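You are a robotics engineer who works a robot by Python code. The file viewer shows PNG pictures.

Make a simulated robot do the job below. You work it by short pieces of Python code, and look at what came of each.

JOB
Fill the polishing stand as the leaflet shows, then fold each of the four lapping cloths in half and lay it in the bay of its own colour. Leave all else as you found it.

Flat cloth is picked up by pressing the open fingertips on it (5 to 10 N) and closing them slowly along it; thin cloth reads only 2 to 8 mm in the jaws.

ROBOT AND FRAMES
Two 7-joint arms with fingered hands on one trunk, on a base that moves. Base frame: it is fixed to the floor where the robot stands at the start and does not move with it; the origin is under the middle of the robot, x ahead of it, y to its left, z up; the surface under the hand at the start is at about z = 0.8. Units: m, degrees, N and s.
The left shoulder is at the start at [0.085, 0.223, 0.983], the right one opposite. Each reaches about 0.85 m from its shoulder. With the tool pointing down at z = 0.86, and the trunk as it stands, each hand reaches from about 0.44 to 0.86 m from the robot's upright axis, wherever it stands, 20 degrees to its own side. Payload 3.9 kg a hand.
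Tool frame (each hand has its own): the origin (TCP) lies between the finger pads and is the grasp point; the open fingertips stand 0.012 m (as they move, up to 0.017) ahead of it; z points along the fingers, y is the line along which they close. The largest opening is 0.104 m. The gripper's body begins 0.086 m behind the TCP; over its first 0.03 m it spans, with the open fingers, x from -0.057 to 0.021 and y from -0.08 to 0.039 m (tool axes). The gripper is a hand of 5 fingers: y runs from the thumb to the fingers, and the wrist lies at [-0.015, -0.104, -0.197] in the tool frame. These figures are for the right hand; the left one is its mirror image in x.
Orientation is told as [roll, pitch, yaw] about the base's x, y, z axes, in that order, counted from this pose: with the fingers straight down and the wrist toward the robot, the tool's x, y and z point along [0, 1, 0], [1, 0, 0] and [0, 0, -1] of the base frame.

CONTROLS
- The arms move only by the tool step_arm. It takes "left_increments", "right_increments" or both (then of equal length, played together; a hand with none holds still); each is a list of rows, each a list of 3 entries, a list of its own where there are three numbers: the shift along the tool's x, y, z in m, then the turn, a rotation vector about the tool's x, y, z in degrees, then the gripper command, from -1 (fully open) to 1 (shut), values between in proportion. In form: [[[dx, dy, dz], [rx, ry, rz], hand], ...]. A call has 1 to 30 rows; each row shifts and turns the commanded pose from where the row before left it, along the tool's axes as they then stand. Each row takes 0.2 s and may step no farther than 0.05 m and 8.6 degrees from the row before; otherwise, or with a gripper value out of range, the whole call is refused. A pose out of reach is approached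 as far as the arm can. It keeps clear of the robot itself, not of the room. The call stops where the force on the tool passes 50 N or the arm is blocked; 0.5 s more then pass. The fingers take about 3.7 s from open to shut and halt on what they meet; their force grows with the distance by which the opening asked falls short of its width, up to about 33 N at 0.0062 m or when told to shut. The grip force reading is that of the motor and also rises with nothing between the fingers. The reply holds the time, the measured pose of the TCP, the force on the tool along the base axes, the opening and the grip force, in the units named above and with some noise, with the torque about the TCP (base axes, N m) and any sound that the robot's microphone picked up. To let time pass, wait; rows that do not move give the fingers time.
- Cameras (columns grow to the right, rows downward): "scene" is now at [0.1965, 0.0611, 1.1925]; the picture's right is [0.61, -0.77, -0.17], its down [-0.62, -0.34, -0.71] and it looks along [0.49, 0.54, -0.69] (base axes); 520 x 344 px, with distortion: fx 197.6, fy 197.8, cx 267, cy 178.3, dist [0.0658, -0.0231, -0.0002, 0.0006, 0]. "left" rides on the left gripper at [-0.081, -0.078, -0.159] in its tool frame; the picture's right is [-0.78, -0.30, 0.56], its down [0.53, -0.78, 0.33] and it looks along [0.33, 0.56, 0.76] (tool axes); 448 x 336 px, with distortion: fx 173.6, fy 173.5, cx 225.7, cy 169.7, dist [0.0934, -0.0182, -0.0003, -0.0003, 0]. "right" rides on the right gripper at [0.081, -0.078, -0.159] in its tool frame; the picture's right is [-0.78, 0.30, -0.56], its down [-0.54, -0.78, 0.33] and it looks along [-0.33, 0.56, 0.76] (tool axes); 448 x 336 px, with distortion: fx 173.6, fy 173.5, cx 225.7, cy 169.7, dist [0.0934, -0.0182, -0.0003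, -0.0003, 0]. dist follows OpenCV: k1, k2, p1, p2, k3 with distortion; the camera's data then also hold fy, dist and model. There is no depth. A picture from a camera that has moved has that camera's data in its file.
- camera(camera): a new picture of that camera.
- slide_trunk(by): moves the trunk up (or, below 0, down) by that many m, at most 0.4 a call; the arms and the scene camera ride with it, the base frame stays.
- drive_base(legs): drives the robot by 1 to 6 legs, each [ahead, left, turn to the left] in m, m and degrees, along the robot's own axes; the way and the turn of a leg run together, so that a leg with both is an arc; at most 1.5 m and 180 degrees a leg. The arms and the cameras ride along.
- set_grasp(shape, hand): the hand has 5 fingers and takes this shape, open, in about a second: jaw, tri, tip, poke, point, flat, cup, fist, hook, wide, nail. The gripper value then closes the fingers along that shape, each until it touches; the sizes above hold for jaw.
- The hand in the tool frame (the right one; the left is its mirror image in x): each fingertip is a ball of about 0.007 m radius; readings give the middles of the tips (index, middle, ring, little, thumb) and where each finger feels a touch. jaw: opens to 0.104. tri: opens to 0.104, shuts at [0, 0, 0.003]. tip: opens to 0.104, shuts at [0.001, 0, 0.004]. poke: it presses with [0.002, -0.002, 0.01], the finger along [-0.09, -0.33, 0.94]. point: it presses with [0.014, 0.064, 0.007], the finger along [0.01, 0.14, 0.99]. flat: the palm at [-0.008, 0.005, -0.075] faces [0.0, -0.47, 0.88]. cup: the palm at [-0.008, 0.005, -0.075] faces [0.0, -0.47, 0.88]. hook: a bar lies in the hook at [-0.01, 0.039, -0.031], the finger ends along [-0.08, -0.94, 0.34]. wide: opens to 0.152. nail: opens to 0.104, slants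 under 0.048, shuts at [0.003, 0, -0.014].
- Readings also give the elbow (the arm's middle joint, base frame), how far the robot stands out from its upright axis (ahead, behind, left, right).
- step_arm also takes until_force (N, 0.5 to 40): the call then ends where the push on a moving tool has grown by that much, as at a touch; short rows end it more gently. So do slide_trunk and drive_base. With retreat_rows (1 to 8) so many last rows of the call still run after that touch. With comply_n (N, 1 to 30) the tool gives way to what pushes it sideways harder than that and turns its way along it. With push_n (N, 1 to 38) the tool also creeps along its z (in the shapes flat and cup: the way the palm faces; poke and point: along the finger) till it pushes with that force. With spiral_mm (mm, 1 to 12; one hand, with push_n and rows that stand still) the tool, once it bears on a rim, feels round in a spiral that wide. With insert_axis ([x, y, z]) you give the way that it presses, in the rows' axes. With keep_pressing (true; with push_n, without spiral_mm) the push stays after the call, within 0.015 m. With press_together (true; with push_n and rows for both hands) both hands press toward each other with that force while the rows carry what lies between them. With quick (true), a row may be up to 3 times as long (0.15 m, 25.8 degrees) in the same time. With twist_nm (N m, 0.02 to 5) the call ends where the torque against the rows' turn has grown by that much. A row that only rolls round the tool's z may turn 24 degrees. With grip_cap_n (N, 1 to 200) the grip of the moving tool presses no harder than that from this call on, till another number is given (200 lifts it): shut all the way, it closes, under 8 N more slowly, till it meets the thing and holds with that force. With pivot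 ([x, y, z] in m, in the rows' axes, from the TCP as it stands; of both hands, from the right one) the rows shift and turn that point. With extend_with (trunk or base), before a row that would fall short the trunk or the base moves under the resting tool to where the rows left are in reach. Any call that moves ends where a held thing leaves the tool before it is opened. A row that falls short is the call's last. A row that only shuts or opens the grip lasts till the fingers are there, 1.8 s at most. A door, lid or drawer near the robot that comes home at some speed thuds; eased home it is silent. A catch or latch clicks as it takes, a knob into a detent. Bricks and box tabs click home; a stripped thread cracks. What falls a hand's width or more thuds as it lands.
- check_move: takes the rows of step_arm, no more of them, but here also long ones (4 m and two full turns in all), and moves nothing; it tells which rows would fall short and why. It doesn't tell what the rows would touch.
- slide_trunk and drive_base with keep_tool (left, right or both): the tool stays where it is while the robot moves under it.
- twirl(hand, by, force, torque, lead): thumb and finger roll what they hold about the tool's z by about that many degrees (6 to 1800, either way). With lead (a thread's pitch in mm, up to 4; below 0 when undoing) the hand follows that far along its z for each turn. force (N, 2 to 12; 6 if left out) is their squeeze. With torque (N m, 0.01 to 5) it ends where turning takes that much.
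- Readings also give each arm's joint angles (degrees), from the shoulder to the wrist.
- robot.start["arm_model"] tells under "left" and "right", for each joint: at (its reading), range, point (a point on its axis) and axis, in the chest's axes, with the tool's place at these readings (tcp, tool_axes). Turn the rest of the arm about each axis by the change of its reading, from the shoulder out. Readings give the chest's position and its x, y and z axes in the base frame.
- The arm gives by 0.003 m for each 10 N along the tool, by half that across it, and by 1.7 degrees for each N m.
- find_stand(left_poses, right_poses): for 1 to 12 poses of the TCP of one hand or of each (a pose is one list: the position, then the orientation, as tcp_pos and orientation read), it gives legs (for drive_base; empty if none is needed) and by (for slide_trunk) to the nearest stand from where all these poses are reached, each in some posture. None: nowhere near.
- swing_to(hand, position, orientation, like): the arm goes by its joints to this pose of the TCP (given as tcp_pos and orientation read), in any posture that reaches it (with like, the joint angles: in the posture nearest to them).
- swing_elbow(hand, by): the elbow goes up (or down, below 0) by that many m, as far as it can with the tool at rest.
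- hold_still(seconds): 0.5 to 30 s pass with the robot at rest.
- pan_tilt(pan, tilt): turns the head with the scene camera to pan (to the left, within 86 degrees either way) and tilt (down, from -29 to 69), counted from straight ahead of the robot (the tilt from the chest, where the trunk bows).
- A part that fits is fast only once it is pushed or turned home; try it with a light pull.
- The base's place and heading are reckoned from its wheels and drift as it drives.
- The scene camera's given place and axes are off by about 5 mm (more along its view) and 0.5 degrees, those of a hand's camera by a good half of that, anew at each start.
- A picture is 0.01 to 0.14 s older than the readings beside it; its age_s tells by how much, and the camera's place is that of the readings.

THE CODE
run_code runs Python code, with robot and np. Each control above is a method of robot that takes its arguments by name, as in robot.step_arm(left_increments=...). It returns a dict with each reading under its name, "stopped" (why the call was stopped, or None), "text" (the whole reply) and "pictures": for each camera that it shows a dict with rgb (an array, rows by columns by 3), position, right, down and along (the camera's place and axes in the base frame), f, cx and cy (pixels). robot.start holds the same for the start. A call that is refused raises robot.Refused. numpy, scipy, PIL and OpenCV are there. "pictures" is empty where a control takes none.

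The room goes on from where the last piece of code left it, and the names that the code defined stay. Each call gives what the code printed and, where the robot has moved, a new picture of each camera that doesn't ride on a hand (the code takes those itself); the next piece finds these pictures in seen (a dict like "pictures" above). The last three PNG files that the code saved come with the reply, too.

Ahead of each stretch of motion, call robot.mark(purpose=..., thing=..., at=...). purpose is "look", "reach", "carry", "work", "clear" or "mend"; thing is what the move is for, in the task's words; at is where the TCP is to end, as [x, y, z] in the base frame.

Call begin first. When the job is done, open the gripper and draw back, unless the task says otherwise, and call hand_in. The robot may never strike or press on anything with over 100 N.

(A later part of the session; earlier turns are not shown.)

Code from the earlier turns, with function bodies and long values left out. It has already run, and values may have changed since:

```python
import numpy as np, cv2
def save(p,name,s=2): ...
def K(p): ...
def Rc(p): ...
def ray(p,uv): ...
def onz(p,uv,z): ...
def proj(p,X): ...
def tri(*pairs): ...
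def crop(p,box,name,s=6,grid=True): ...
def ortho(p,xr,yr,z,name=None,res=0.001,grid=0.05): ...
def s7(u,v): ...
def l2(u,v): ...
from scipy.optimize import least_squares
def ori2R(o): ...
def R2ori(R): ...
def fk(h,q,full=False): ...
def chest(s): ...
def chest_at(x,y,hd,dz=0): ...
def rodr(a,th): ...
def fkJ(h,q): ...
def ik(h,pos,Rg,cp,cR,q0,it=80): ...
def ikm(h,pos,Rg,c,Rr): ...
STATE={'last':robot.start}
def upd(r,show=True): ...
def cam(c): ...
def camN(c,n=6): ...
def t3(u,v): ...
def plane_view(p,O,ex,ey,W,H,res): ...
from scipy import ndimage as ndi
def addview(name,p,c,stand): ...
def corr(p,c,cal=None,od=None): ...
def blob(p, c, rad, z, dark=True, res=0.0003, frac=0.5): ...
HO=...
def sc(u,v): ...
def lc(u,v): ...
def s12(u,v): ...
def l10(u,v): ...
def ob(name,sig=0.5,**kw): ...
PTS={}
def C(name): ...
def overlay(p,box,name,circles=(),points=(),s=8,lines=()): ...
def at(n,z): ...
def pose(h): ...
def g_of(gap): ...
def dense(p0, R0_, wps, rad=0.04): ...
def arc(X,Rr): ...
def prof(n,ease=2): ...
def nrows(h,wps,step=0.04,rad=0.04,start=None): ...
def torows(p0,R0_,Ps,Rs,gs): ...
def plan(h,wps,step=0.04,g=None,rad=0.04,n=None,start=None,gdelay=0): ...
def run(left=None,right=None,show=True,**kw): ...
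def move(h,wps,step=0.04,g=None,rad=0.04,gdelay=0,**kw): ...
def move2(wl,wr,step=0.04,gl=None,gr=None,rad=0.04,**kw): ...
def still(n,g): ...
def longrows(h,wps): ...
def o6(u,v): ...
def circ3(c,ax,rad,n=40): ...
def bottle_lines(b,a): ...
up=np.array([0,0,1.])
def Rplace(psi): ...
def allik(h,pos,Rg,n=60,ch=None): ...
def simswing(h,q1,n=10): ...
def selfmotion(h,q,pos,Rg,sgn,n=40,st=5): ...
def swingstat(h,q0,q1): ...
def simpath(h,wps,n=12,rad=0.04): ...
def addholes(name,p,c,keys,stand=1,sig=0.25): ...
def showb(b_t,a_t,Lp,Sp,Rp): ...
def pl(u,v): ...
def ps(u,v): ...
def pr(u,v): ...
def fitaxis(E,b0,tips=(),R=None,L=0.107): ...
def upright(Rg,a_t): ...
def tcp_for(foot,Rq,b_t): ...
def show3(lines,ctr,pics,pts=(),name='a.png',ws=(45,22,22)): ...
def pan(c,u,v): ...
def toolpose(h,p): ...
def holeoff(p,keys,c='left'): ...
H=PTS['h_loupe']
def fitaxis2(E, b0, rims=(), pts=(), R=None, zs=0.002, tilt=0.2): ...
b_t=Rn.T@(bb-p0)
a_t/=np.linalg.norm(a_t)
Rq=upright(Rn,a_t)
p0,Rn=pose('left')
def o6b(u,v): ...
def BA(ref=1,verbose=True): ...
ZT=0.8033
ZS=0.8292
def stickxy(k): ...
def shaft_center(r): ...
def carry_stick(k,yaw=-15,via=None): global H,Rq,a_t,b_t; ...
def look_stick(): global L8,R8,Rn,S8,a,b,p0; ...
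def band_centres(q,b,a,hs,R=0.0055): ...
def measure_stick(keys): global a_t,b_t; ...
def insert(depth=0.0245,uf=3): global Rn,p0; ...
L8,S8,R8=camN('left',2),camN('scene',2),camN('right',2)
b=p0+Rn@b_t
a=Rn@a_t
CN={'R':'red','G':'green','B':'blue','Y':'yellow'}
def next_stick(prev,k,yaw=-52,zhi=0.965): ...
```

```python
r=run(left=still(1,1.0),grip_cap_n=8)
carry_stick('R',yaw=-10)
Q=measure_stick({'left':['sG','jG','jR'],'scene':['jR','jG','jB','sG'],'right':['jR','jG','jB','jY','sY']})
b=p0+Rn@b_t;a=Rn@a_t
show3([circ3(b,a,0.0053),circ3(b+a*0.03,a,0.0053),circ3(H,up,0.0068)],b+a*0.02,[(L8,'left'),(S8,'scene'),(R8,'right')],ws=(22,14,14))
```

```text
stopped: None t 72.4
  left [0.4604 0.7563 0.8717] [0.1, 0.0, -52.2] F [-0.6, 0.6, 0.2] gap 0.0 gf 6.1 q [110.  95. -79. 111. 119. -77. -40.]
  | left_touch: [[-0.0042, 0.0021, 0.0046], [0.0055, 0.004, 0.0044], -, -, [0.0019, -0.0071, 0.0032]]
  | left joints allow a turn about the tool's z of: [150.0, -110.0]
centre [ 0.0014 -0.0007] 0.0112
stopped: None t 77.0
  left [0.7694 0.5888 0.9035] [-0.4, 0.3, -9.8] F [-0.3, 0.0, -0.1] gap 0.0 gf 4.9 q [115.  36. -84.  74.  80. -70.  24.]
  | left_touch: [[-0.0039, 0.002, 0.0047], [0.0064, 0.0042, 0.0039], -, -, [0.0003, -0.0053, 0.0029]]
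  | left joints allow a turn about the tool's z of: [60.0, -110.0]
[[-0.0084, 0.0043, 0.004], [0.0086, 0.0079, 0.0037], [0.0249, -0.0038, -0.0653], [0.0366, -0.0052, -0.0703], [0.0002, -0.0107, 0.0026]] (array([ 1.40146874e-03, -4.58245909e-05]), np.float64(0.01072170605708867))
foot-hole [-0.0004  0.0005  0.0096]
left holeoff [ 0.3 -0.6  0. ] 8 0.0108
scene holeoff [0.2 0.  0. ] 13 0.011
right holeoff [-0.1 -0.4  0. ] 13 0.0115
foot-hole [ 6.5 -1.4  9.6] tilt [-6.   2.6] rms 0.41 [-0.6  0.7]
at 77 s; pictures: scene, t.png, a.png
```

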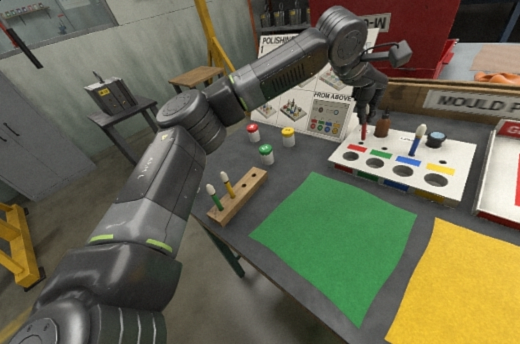

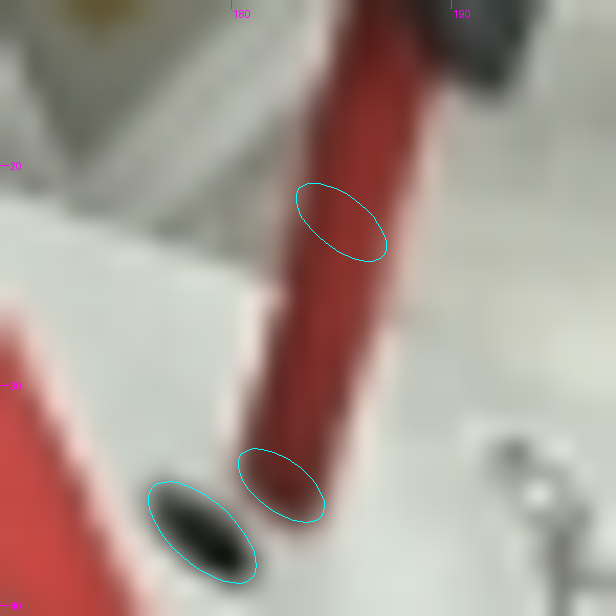

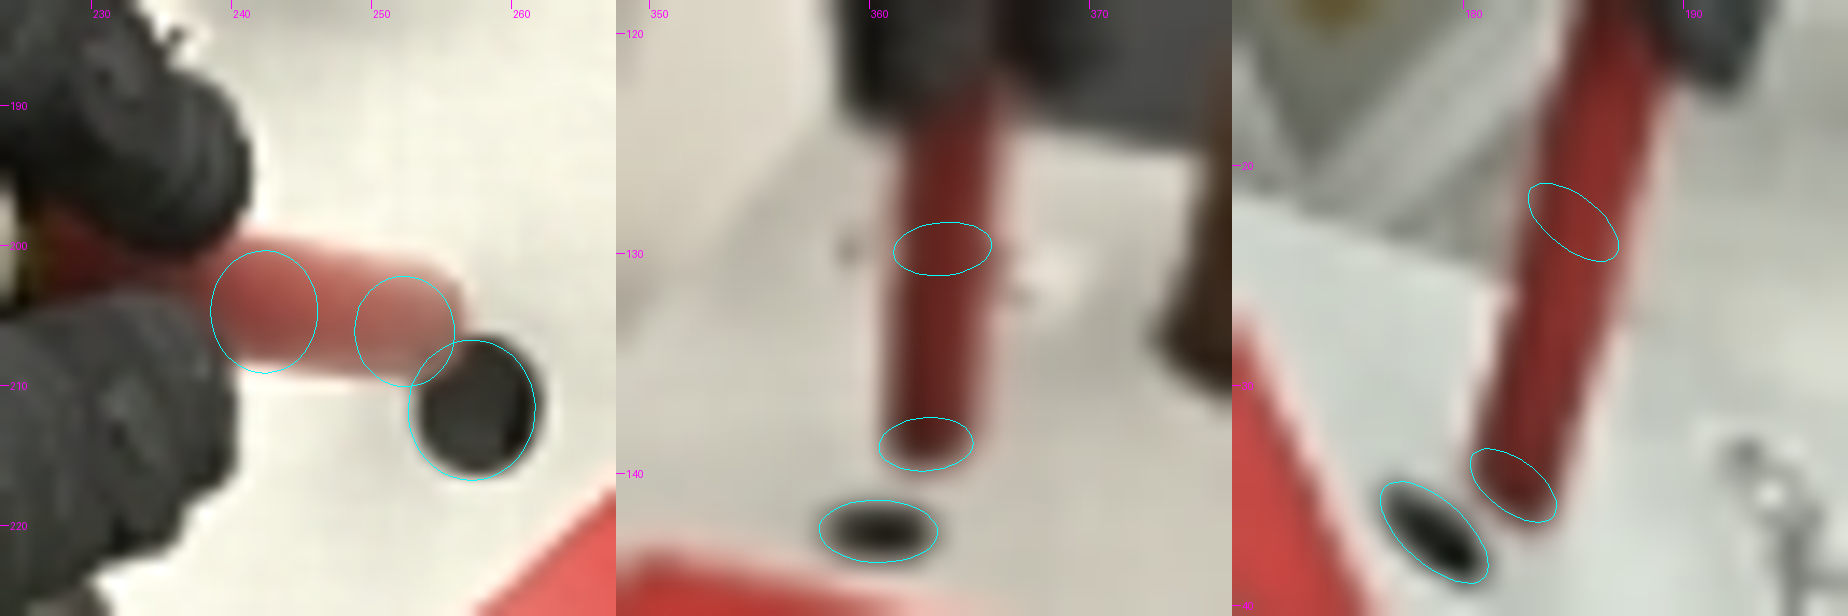

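```python
def insert(depth=0.0245,uf=3):
    global p0,Rn,L8,S8,R8
    p0,Rn=pose('left'); Rq=upright(Rn,a_t)
    w1=tcp_for([H[0],H[1],ZS+0.006],Rq,b_t); w2=tcp_for([H[0],H[1],ZS-depth],Rq,b_t)
    n=max(2,nrows('left',[(w1,Rq)],step=0.015))
    rows=plan('left',[(w1,Rq)],n=n)+plan('left',[(w2,Rq)],step=0.005,start=(w1,Rq))
    r=run(left=rows,until_force=uf); p0,Rn=pose('left'); print('foot',((p0+Rn@b_t-H)*1000).round(1))
    L8,S8,R8=camN('left',2),camN('scene',2),camN('right',2); b=p0+Rn@b_t;a=Rn@a_t
    show3([circ3(b+a*0.04,a,0.0053),circ3(H,up,0.0068)],b+a*0.04,[(L8,'left'),(S8,'scene'),(R8,'right')],ws=(28,18,18))
    return r
r=insert()
```

```text
stopped: None t 79.8
  left [0.77   0.5867 0.8713] [1.3, 6.3, -9.8] F [-1.0, 0.0, 1.8] gap 0.0 gf 5.4 q [113.  33. -85.  69.  80. -73.  22.]
  | left_touch: [[-0.0044, 0.0032, 0.0041], [0.006, 0.005, 0.0038], -, -, [0.0028, -0.0069, 0.0026]]
  | left joints allow a turn about the tool's z of: [60.0, -100.0]
foot [  0.8  -0.4 -22.8]
at 80 s; pictures: scene, t.png, a.png
```

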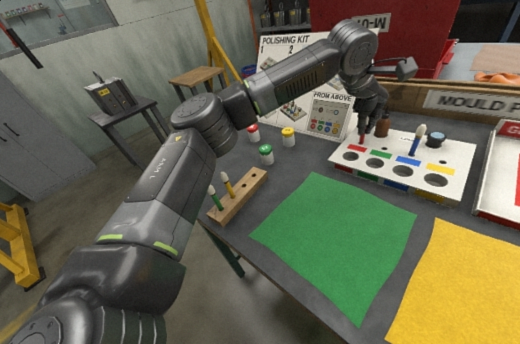

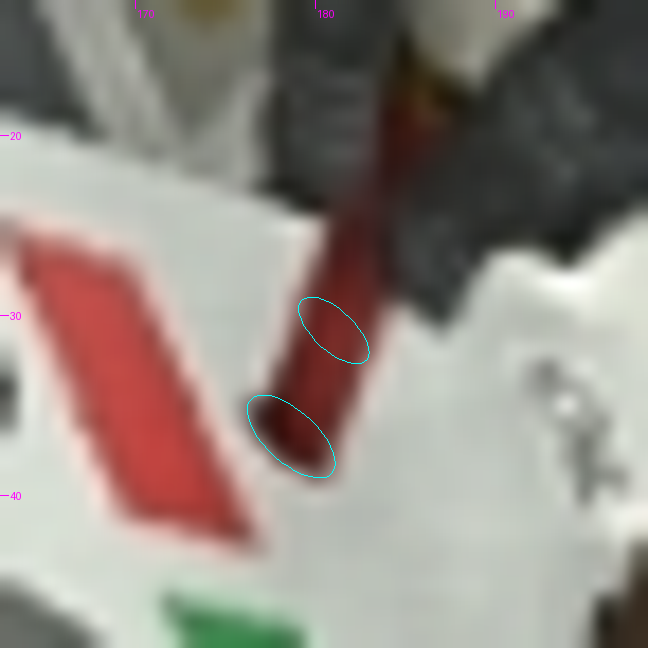

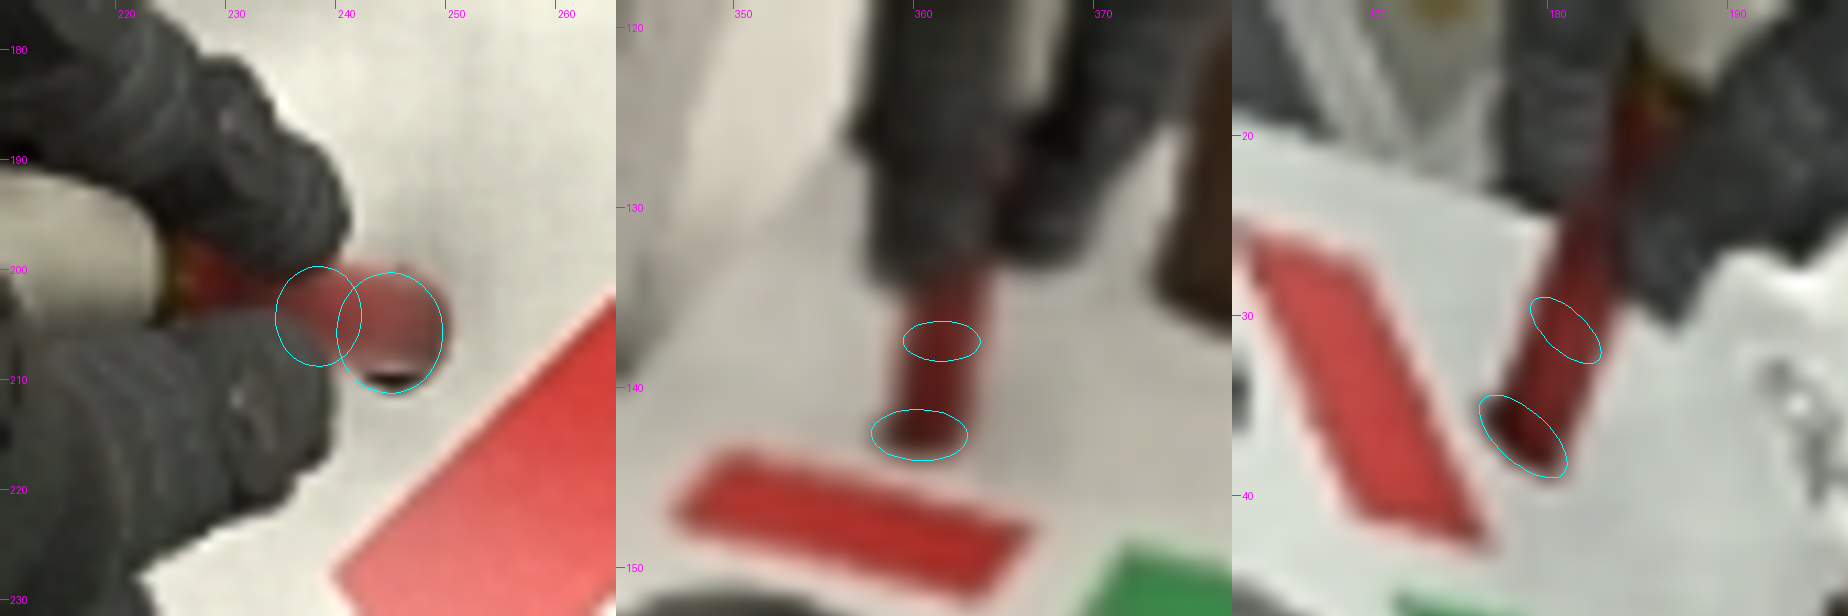

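```python
next_stick('R','Y')
```

```text
stopped: None t 86.3
  left [0.417  0.7499 0.9244] [0.0, 0.2, -51.8] F [-0.2, 0.0, 0.0] gap 0.038 gf 0.1 q [117.  98. -73. 115. 123. -86. -33.]
  | left joints allow a turn about the tool's z of: [70.0, -100.0]
[0.098, 0.886, 0.984]
stopped: None t 87.4
  left [0.4168 0.7495 0.8714] [-0.1, -0.3, -52.4] F [-0.3, 0.1, 0.0] gap 0.038 gf 0.1 q [112. 102. -78. 118. 121. -77. -40.]
  | left joints allow a turn about the tool's z of: [80.0, -80.0]
at 87 s; pictures: scene, b.png
```

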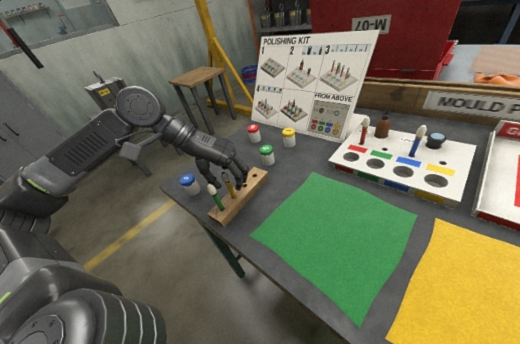

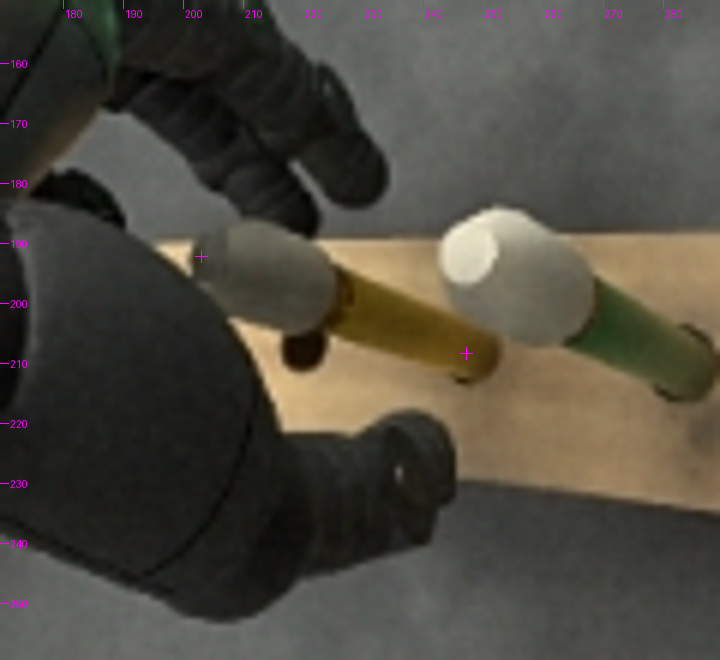

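```python
r=run(left=still(1,1.0),grip_cap_n=8)
carry_stick('Y',yaw=-15,via=[([0.68,0.455,0.957],[0,0,-22])])
Q=measure_stick({'left':['jY','jB'],'scene':['jR','jG','jB','jY','sG'],'right':['jR','jG','jB','jY']})
b=p0+Rn@b_t;a=Rn@a_t
show3([circ3(b,a,0.0053),circ3(b+a*0.03,a,0.0053),circ3(H,up,0.0068)],b+a*0.02,[(L8,'left'),(S8,'scene'),(R8,'right')],ws=(22,14,14))
```

```text
stopped: None t 89.6
  left [0.417  0.7495 0.8718] [-0.1, -0.3, -52.4] F [-0.4, 0.2, 0.0] gap 0.0023 gf 5.8 q [112. 102. -78. 118. 121. -77. -40.]
  | left_touch: [[-0.005, 0.0063, 0.0043], [0.0053, 0.0048, 0.0043], -, -, [-0.0007, -0.0031, 0.0034]]
  | left joints allow a turn about the tool's z of: [80.0, -80.0]
centre [-0.0002  0.0027] 0.0114
stopped: None t 95.0
  left [0.78   0.411  0.9029] [0.2, 0.0, -14.9] F [-0.4, 0.0, 0.0] gap 0.0038 gf 5.0 q [116.  15. -86.  67.  76. -69.  34.]
  | left_touch: [[-0.0044, 0.0058, 0.002], [0.0045, 0.0047, 0.0042], -, -, [-0.0003, -0.0038, 0.0028]]
  | left joints allow a turn about the tool's z of: [60.0, -80.0]
[[-0.008, 0.0091, 0.0037], [0.0092, 0.0083, 0.0042], [0.0249, -0.0043, -0.0658], [0.0372, -0.0048, -0.0707], [0.0004, -0.0098, 0.0031]] (array([0.00026306, 0.0014558 ]), np.float64(0.011256637727624875))
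foot-hole [0.0012 0.0009 0.0089]
left holeoff [ 0.1 -0.6  0. ] 8 0.011
scene holeoff [ 0.1 -0.1  0. ] 13 0.011
right holeoff [-0.2 -0.5  0. ] 8 0.0107
foot-hole [-2.1  0.8  8.9] tilt [1.6 0.9] rms 0.32 [-0.4  0.3]
at 95 s; pictures: scene, t.png, a.png
```

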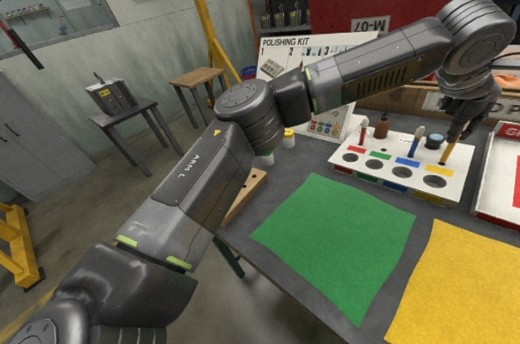

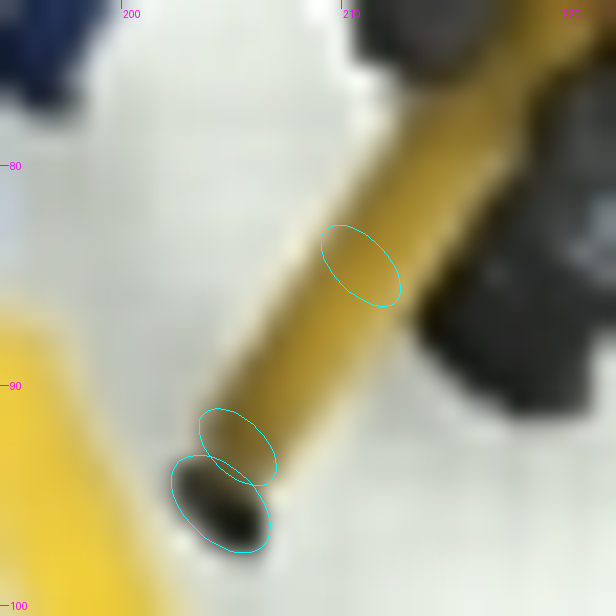

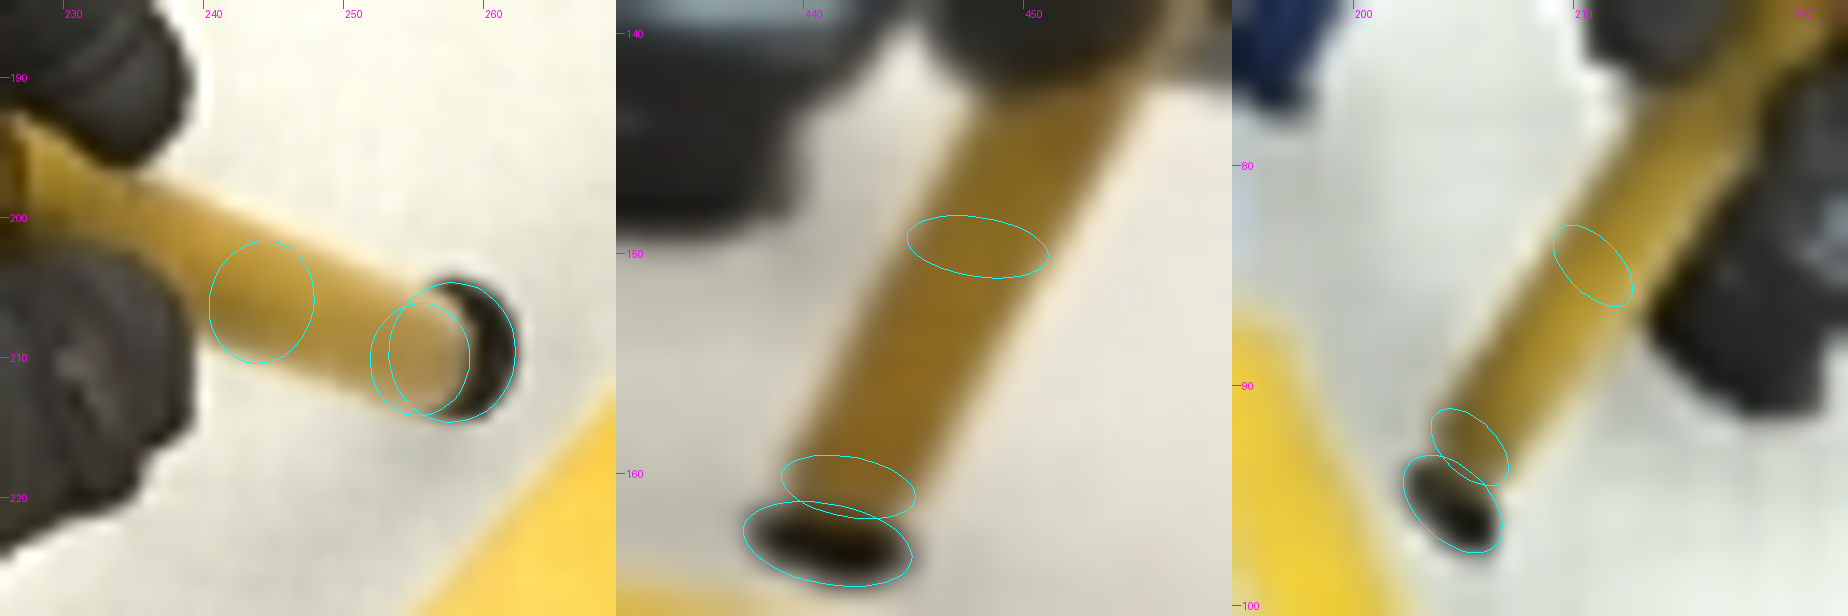

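```python
r=insert()
```

```text
stopped: None t 97.4
  left [0.7802 0.4093 0.871 ] [1.4, -1.2, -14.9] F [-0.4, 0.0, 1.8] gap 0.004 gf 5.2 q [113.  16. -87.  70.  72. -66.  38.]
  | left_touch: [[-0.0052, 0.0062, 0.0042], [0.0046, 0.005, 0.0042], -, -, [-0.0003, -0.0039, 0.0035]]
  | left joints allow a turn about the tool's z of: [60.0, -80.0]
foot [ -0.2   0.  -23. ]
at 97 s; pictures: scene, t.png, a.png
```

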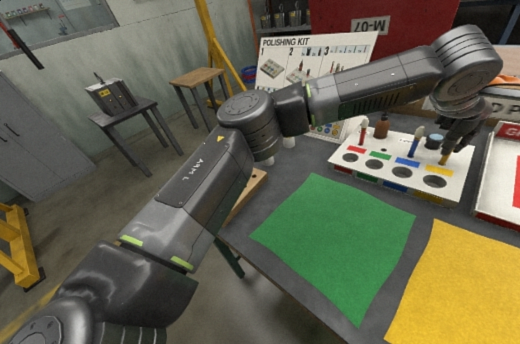

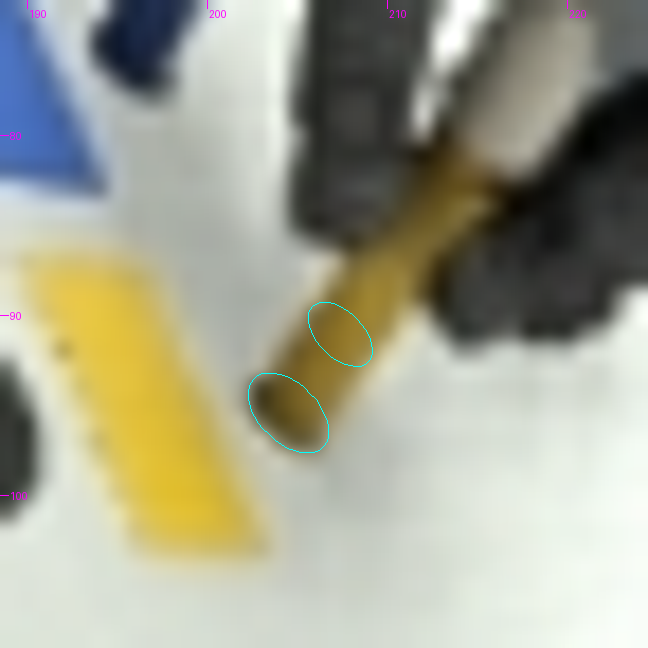

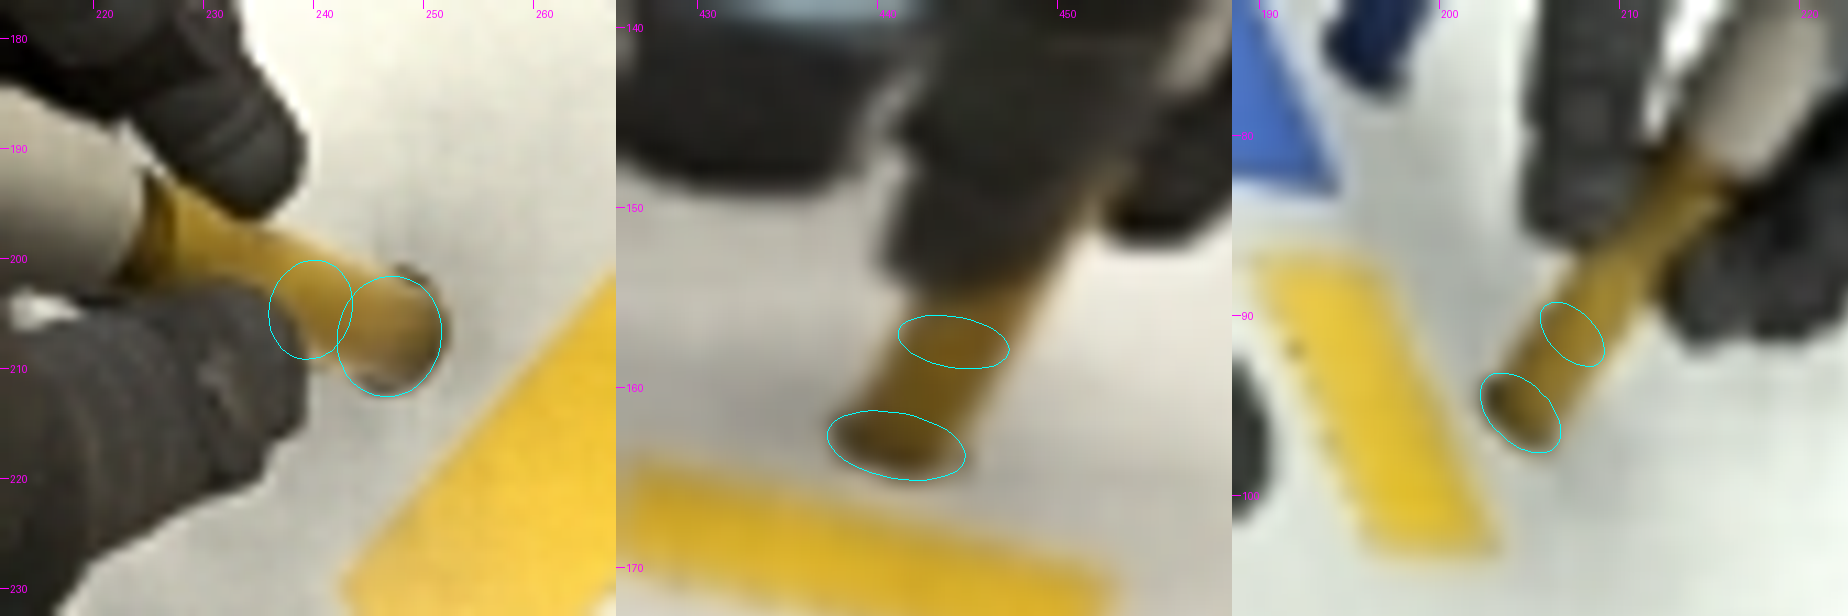

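```python
next_stick('Y','G',yaw=-45)
```

```text
stopped: None t 103.9
  left [0.3734 0.7423 0.9254] [0.0, 0.0, -45.1] F [-0.3, 0.0, 0.0] gap 0.0365 gf 0.0 q [122. 106. -73. 123. 123. -87. -26.]
  | left joints allow a turn about the tool's z of: [70.0, -70.0]
[0.054, 0.875, 0.968]
stopped: None t 105.1
  left [0.3732 0.7422 0.8716] [-0.1, 0.0, -45.1] F [-0.3, -0.1, -0.1] gap 0.0365 gf 0.0 q [118. 112. -80. 127. 119. -78. -32.]
  | left joints allow a turn about the tool's z of: [90.0, -40.0]
at 105 s; pictures: scene, b.png
```

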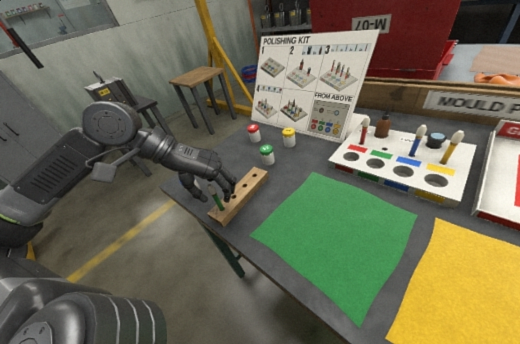

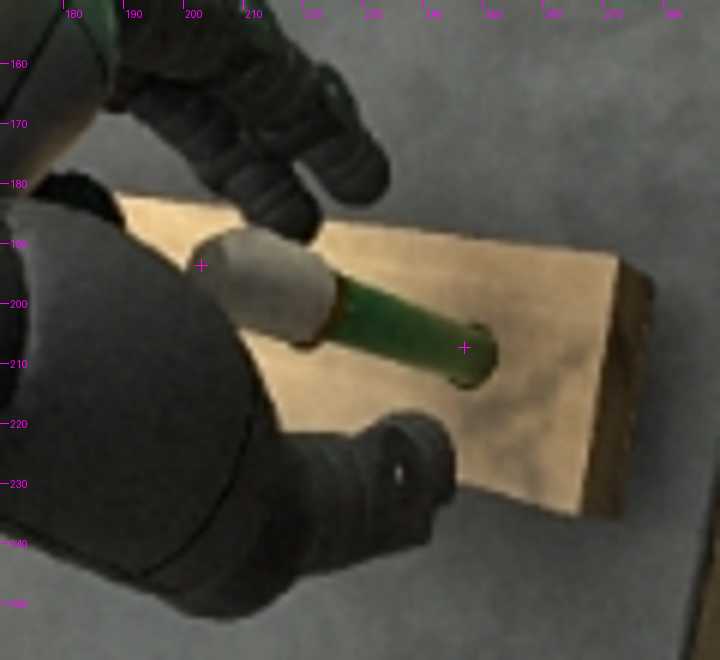

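```python
r=run(left=still(1,1.0),grip_cap_n=8)
carry_stick('G',yaw=-10,via=[([0.67,0.56,0.957],[0,0,-18])])
Q=measure_stick({'left':['jG','jB'],'scene':['jR','jG','jB','jY'],'right':['jR','jG','jB','jY']})
b=p0+Rn@b_t;a=Rn@a_t
show3([circ3(b,a,0.0053),circ3(b+a*0.03,a,0.0053),circ3(H,up,0.0068)],b+a*0.02,[(L8,'left'),(S8,'scene'),(R8,'right')],ws=(22,14,14))
```

```text
stopped: None t 107.3
  left [0.3732 0.7424 0.8717] [0.0, 0.1, -45.1] F [-0.4, 0.4, 0.0] gap 0.0004 gf 5.3 q [118. 112. -80. 127. 119. -78. -32.]
  | left_touch: [[-0.0035, 0.0003, 0.003], [0.0062, 0.0049, 0.0038], -, -, [0.0012, -0.0064, 0.003]]
  | left joints allow a turn about the tool's z of: [90.0, -40.0]
centre [ 0.0024 -0.0007] 0.0107
stopped: None t 112.4
  left [0.774  0.5287 0.9048] [0.1, 0.0, -9.7] F [-0.5, -0.1, 0.0] gap 0.0005 gf 5.6 q [115.  30. -84.  74.  77. -70.  31.]
  | left_touch: [[-0.003, 0.0006, 0.0046], [0.0066, 0.0052, 0.0036], -, -, [0.0017, -0.0051, 0.0029]]
  | left joints allow a turn about the tool's z of: [70.0, -100.0]
[[-0.0079, 0.0027, 0.0042], [0.0103, 0.0092, 0.0042], [0.0247, -0.0047, -0.0648], [0.0374, -0.0053, -0.0713], [0.0, -0.0117, 0.003]] (array([ 0.00347696, -0.00042549]), np.float64(0.011798469592679437))
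foot-hole [0.0009 0.0019 0.0109]
left holeoff [ 0.2 -0.9  0. ] 8 0.011
scene holeoff [ 0.1 -0.1  0. ] 6 0.0104
right holeoff [-0.1 -0.5  0. ] 10 0.0103
foot-hole [ 5.3 -3.1 10.9] tilt [-3.9  5.5] rms 0.31 [-0.2 -0.1]
at 112 s; pictures: scene, t.png, a.png
```

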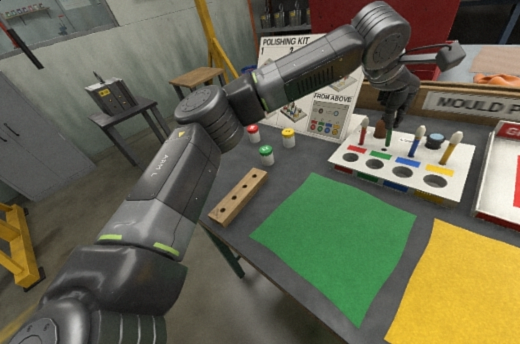

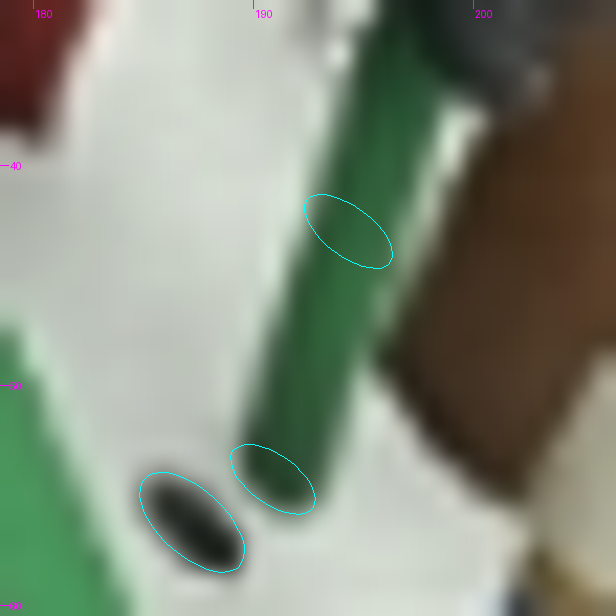

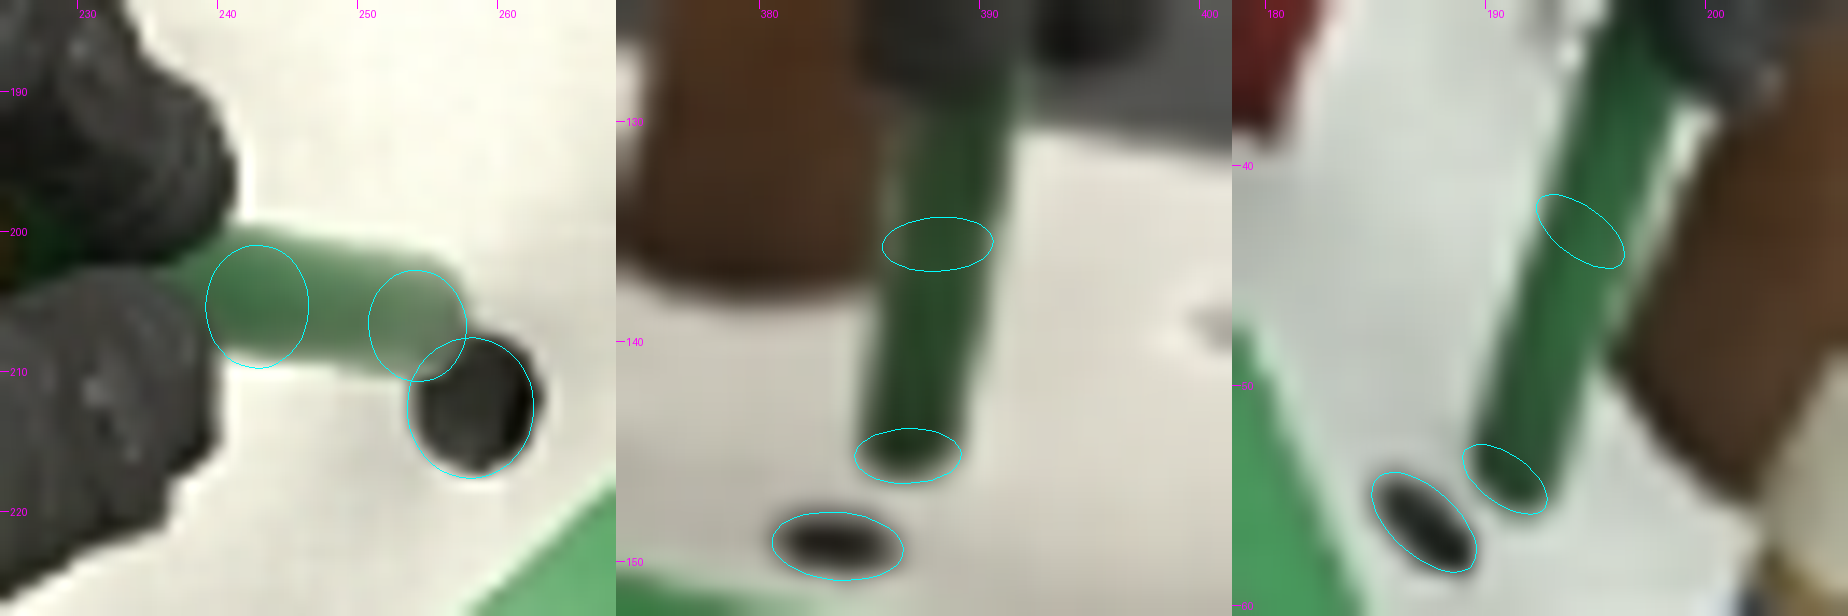

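```python
r=insert()
```

```text
stopped: None t 115.5
  left [0.7732 0.5253 0.8707] [4.9, 4.6, -9.5] F [-1.0, 0.2, 1.7] gap 0.0007 gf 5.4 q [114.  26. -87.  71.  74. -73.  30.]
  | left_touch: [[-0.0031, 0.0009, 0.0039], [0.0056, 0.0053, 0.0036], -, -, [0.0016, -0.0051, 0.0034]]
  | left joints allow a turn about the tool's z of: [60.0, -90.0]
foot [  0.3  -0.3 -23.2]
at 115 s; pictures: scene, t.png, a.png
```

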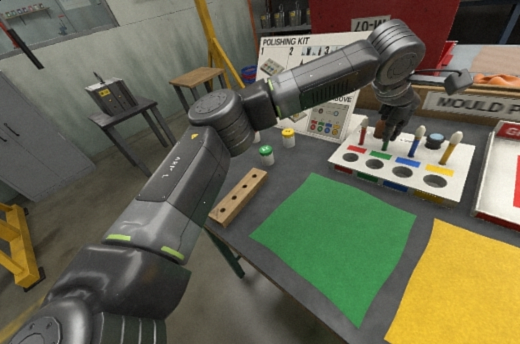

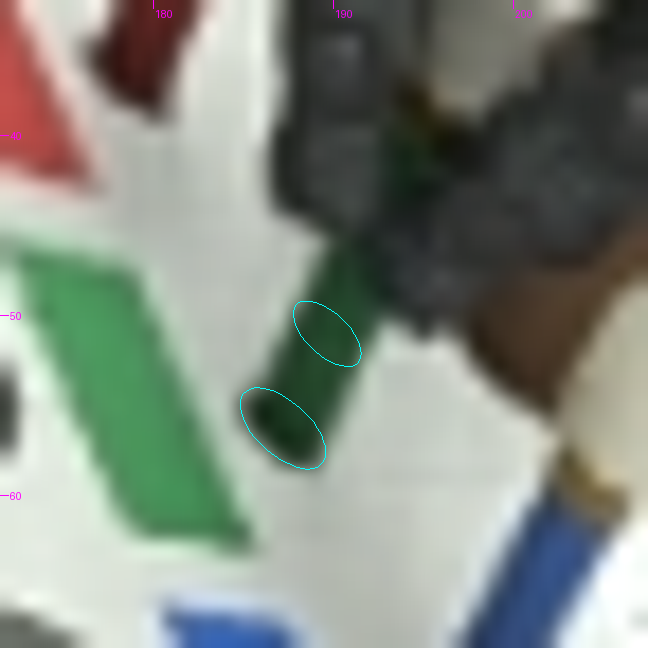

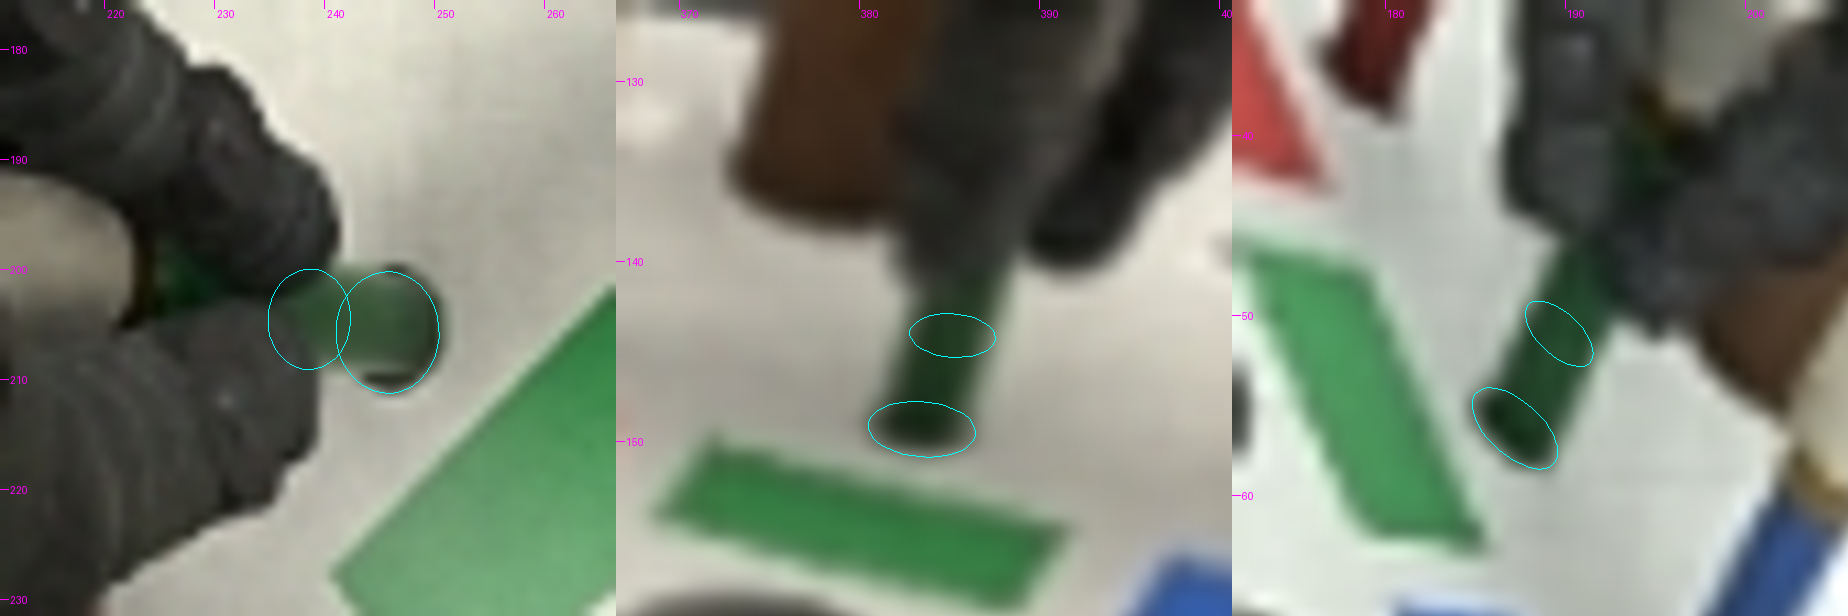

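```python
def goto_jar(k,prevthing,gap_rel,lift,yaw=15,zhi=0.95,via=None):
    p0,Rn=pose('left')
    robot.mark(purpose="clear",thing=prevthing,at=[float(p0[0]),float(p0[1]),float(p0[2]+lift)])
    r=run(left=still(1,g_of(gap_rel)),show=False)
    p0,Rn=pose('left'); Rs=ori2R([0,0,yaw]); xy=PTS['lid'+k][:2]
    wl=[(p0+[0,0,lift],Rn)]+(via or [])+[(np.r_[xy,zhi],Rs),(np.r_[xy,0.885],Rs)]
    rows=plan('left',wl,step=0.04,rad=[0.028]+[0.05]*(len(wl)-2),g=g_of(0.062),gdelay=5)
    t=robot.check_move(left_increments=rows)['text']
    if not t.startswith('every'): print(t); return False
    robot.mark(purpose="reach",thing=CN[k]+" paste jar",at=[float(xy[0]),float(xy[1]),0.854])
    r=run(left=rows); print(r['left_elbow'])
    La=camN('left',2); Sa=camN('scene',2)
    overlay(corr(La,'left'),(180,150,300,260),'b.png',circles=[(at('lid'+k,0.8555),0.019),(at('lid'+k,0.8455),0.019),(at('lid'+k,ZT),0.018)],s=6)
    crop(Sa,(170,70,490,240),'c.png',4)
    return True
goto_jar('G','green felt stick',0.036,0.08,zhi=0.94)
```

```text
stopped: None t 121.2
  left [0.588  0.7897 0.8845] [-0.2, 0.2, 15.0] F [-0.4, -0.1, 0.1] gap 0.0614 gf 0.1 q [116.  78. -84. 108.  74. -77.  40.]
  | left joints allow a turn about the tool's z of: [130.0, -150.0]
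[0.211, 0.886, 1.003]
at 121 s; pictures: scene, b.png, c.png
```

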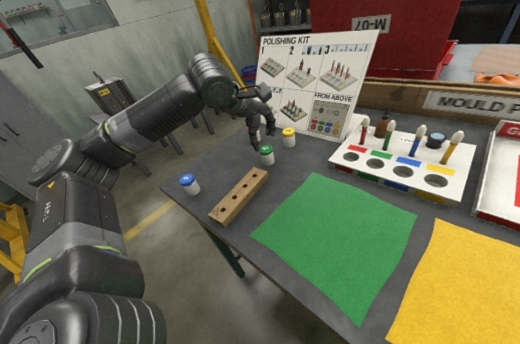

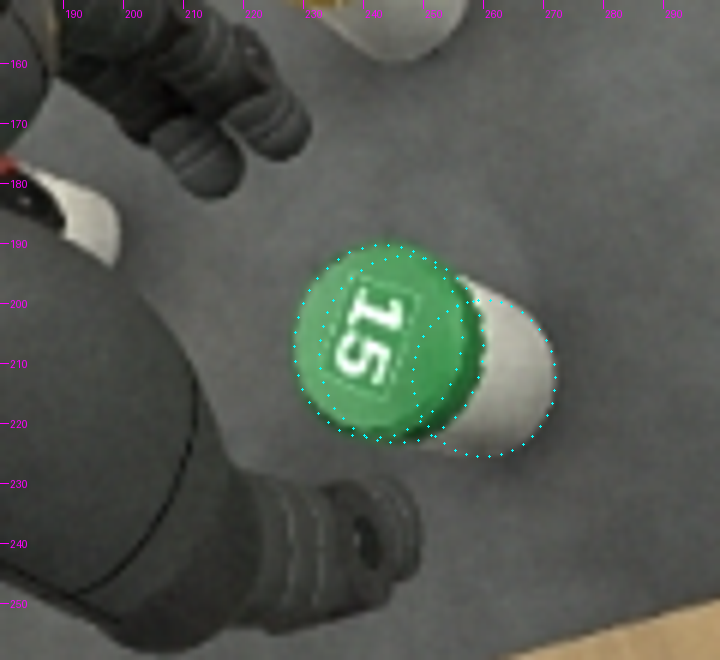

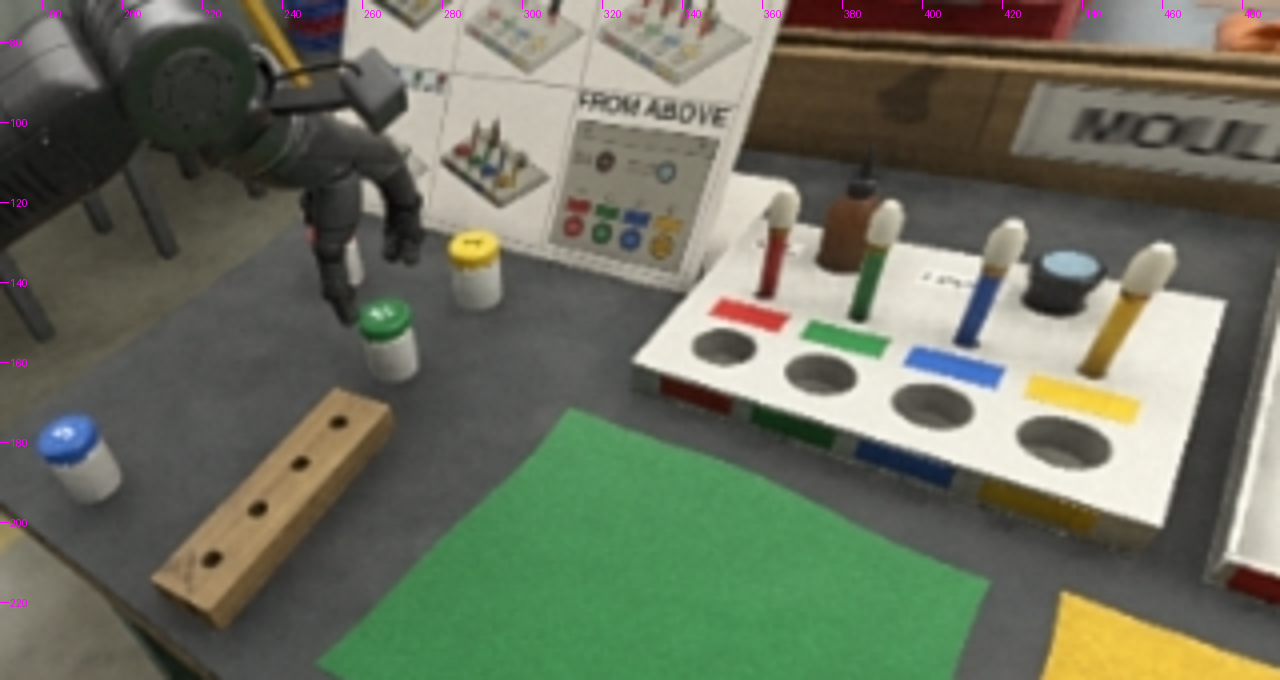

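```python
def pick_carry_jar(k,yaw=38,via=None):
    global b_t,a_t,H,Rq,L8,S8,R8,b,a,p0,Rn
    p0,Rn=pose('left'); xy=PTS['lid'+k][:2]
    r=move('left',[(np.r_[xy,0.8535],Rn)],step=0.016)
    r=run(left=still(1,1.0),grip_cap_n=9)
    cxy,rr=shaft_center(r); print('centre',cxy.round(4),round(rr,4))
    if not 0.022<rr<0.029: return
    p0,Rn=pose('left'); H=PTS['h_j'+k]; Rq=ori2R([0,0,yaw]); b_t=np.r_[cxy,p0[2]-ZT]; a_t=np.array([0,0,-1.])
    robot.mark(purpose="carry",thing=CN[k]+" paste jar",at=[float(H[0]),float(H[1]),0.857])
    zs=[0.004,0.012]; rows=torows(p0,Rn,[p0+[0,0,z] for z in zs],[Rn]*2,[1]*2)
    wl=[(p0+[0,0,0.075],Rn)]+(via or [])+[([H[0]-0.03,H[1]+0.015,0.932],Rq),(tcp_for([H[0],H[1],ZS+0.010],Rq,b_t),Rq)]
    rows+=plan('left',wl,step=0.04,rad=0.03,start=(p0+[0,0,zs[-1]],Rn))
    t=robot.check_move(left_increments=rows)['text']
    if not t.startswith('every'): print(t); return
    r=run(left=rows); cxy,rr=shaft_center(r); print(r['left_elbow'],cxy.round(4),round(rr,4))
    b_t[:2]=cxy
    L8,S8,R8=camN('left',3),camN('scene',4),camN('right',4)
    p0,Rn=pose('left'); b=p0+Rn@b_t;a=Rn@a_t; print('foot-hole',(b-H).round(4))
    showjar()
def showjar(): show3([circ3(b,a,0.018),circ3(b+a*0.0522,a,0.019),circ3(H,up,0.02)],b+a*0.02,[(L8,'left'),(S8,'scene'),(R8,'right')],ws=(34,22,22))
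pick_carry_jar('G')
```

```text
stopped: None t 122.0
  left [0.5881 0.7894 0.8528] [-0.2, 0.3, 15.0] F [-0.3, -0.2, 0.0] gap 0.0614 gf 0.0 q [113.  79. -86. 110.  71. -72.  42.]
  | left joints allow a turn about the tool's z of: [180.0, -150.0]
stopped: None t 124.2
  left [0.5878 0.7896 0.853 ] [-0.2, 0.3, 15.0] F [-0.4, -0.2, 0.0] gap 0.0337 gf 9.0 q [113.  79. -86. 110.  71. -72.  42.]
  | left_touch: [[-0.0062, 0.0174, 0.0038], [0.0056, 0.019, 0.002], -, -, [0.0004, -0.0198, 0.0032]]
  | left joints allow a turn about the tool's z of: [180.0, -150.0]
centre [ 0.     -0.0007] 0.0245
stopped: None t 128.2
  left [0.7082 0.525  0.8887] [0.0, -0.3, 37.9] F [-0.6, -0.1, -0.5] gap 0.0329 gf 8.9 q [118.  26. -90.  89.  64. -98.  91.]
  | left_touch: [[-0.0059, 0.0175, 0.0038], [0.007, 0.0182, 0.0033], -, -, [0.0015, -0.0199, 0.0035]]
  | left joints allow a turn about the tool's z of: [160.0, -80.0]
[0.437, 0.718, 1.053] [ 0.     -0.0007] 0.0245
foot-hole [-0.0003  0.0001  0.0098]
at 128 s; pictures: scene, t.png, a.png
```

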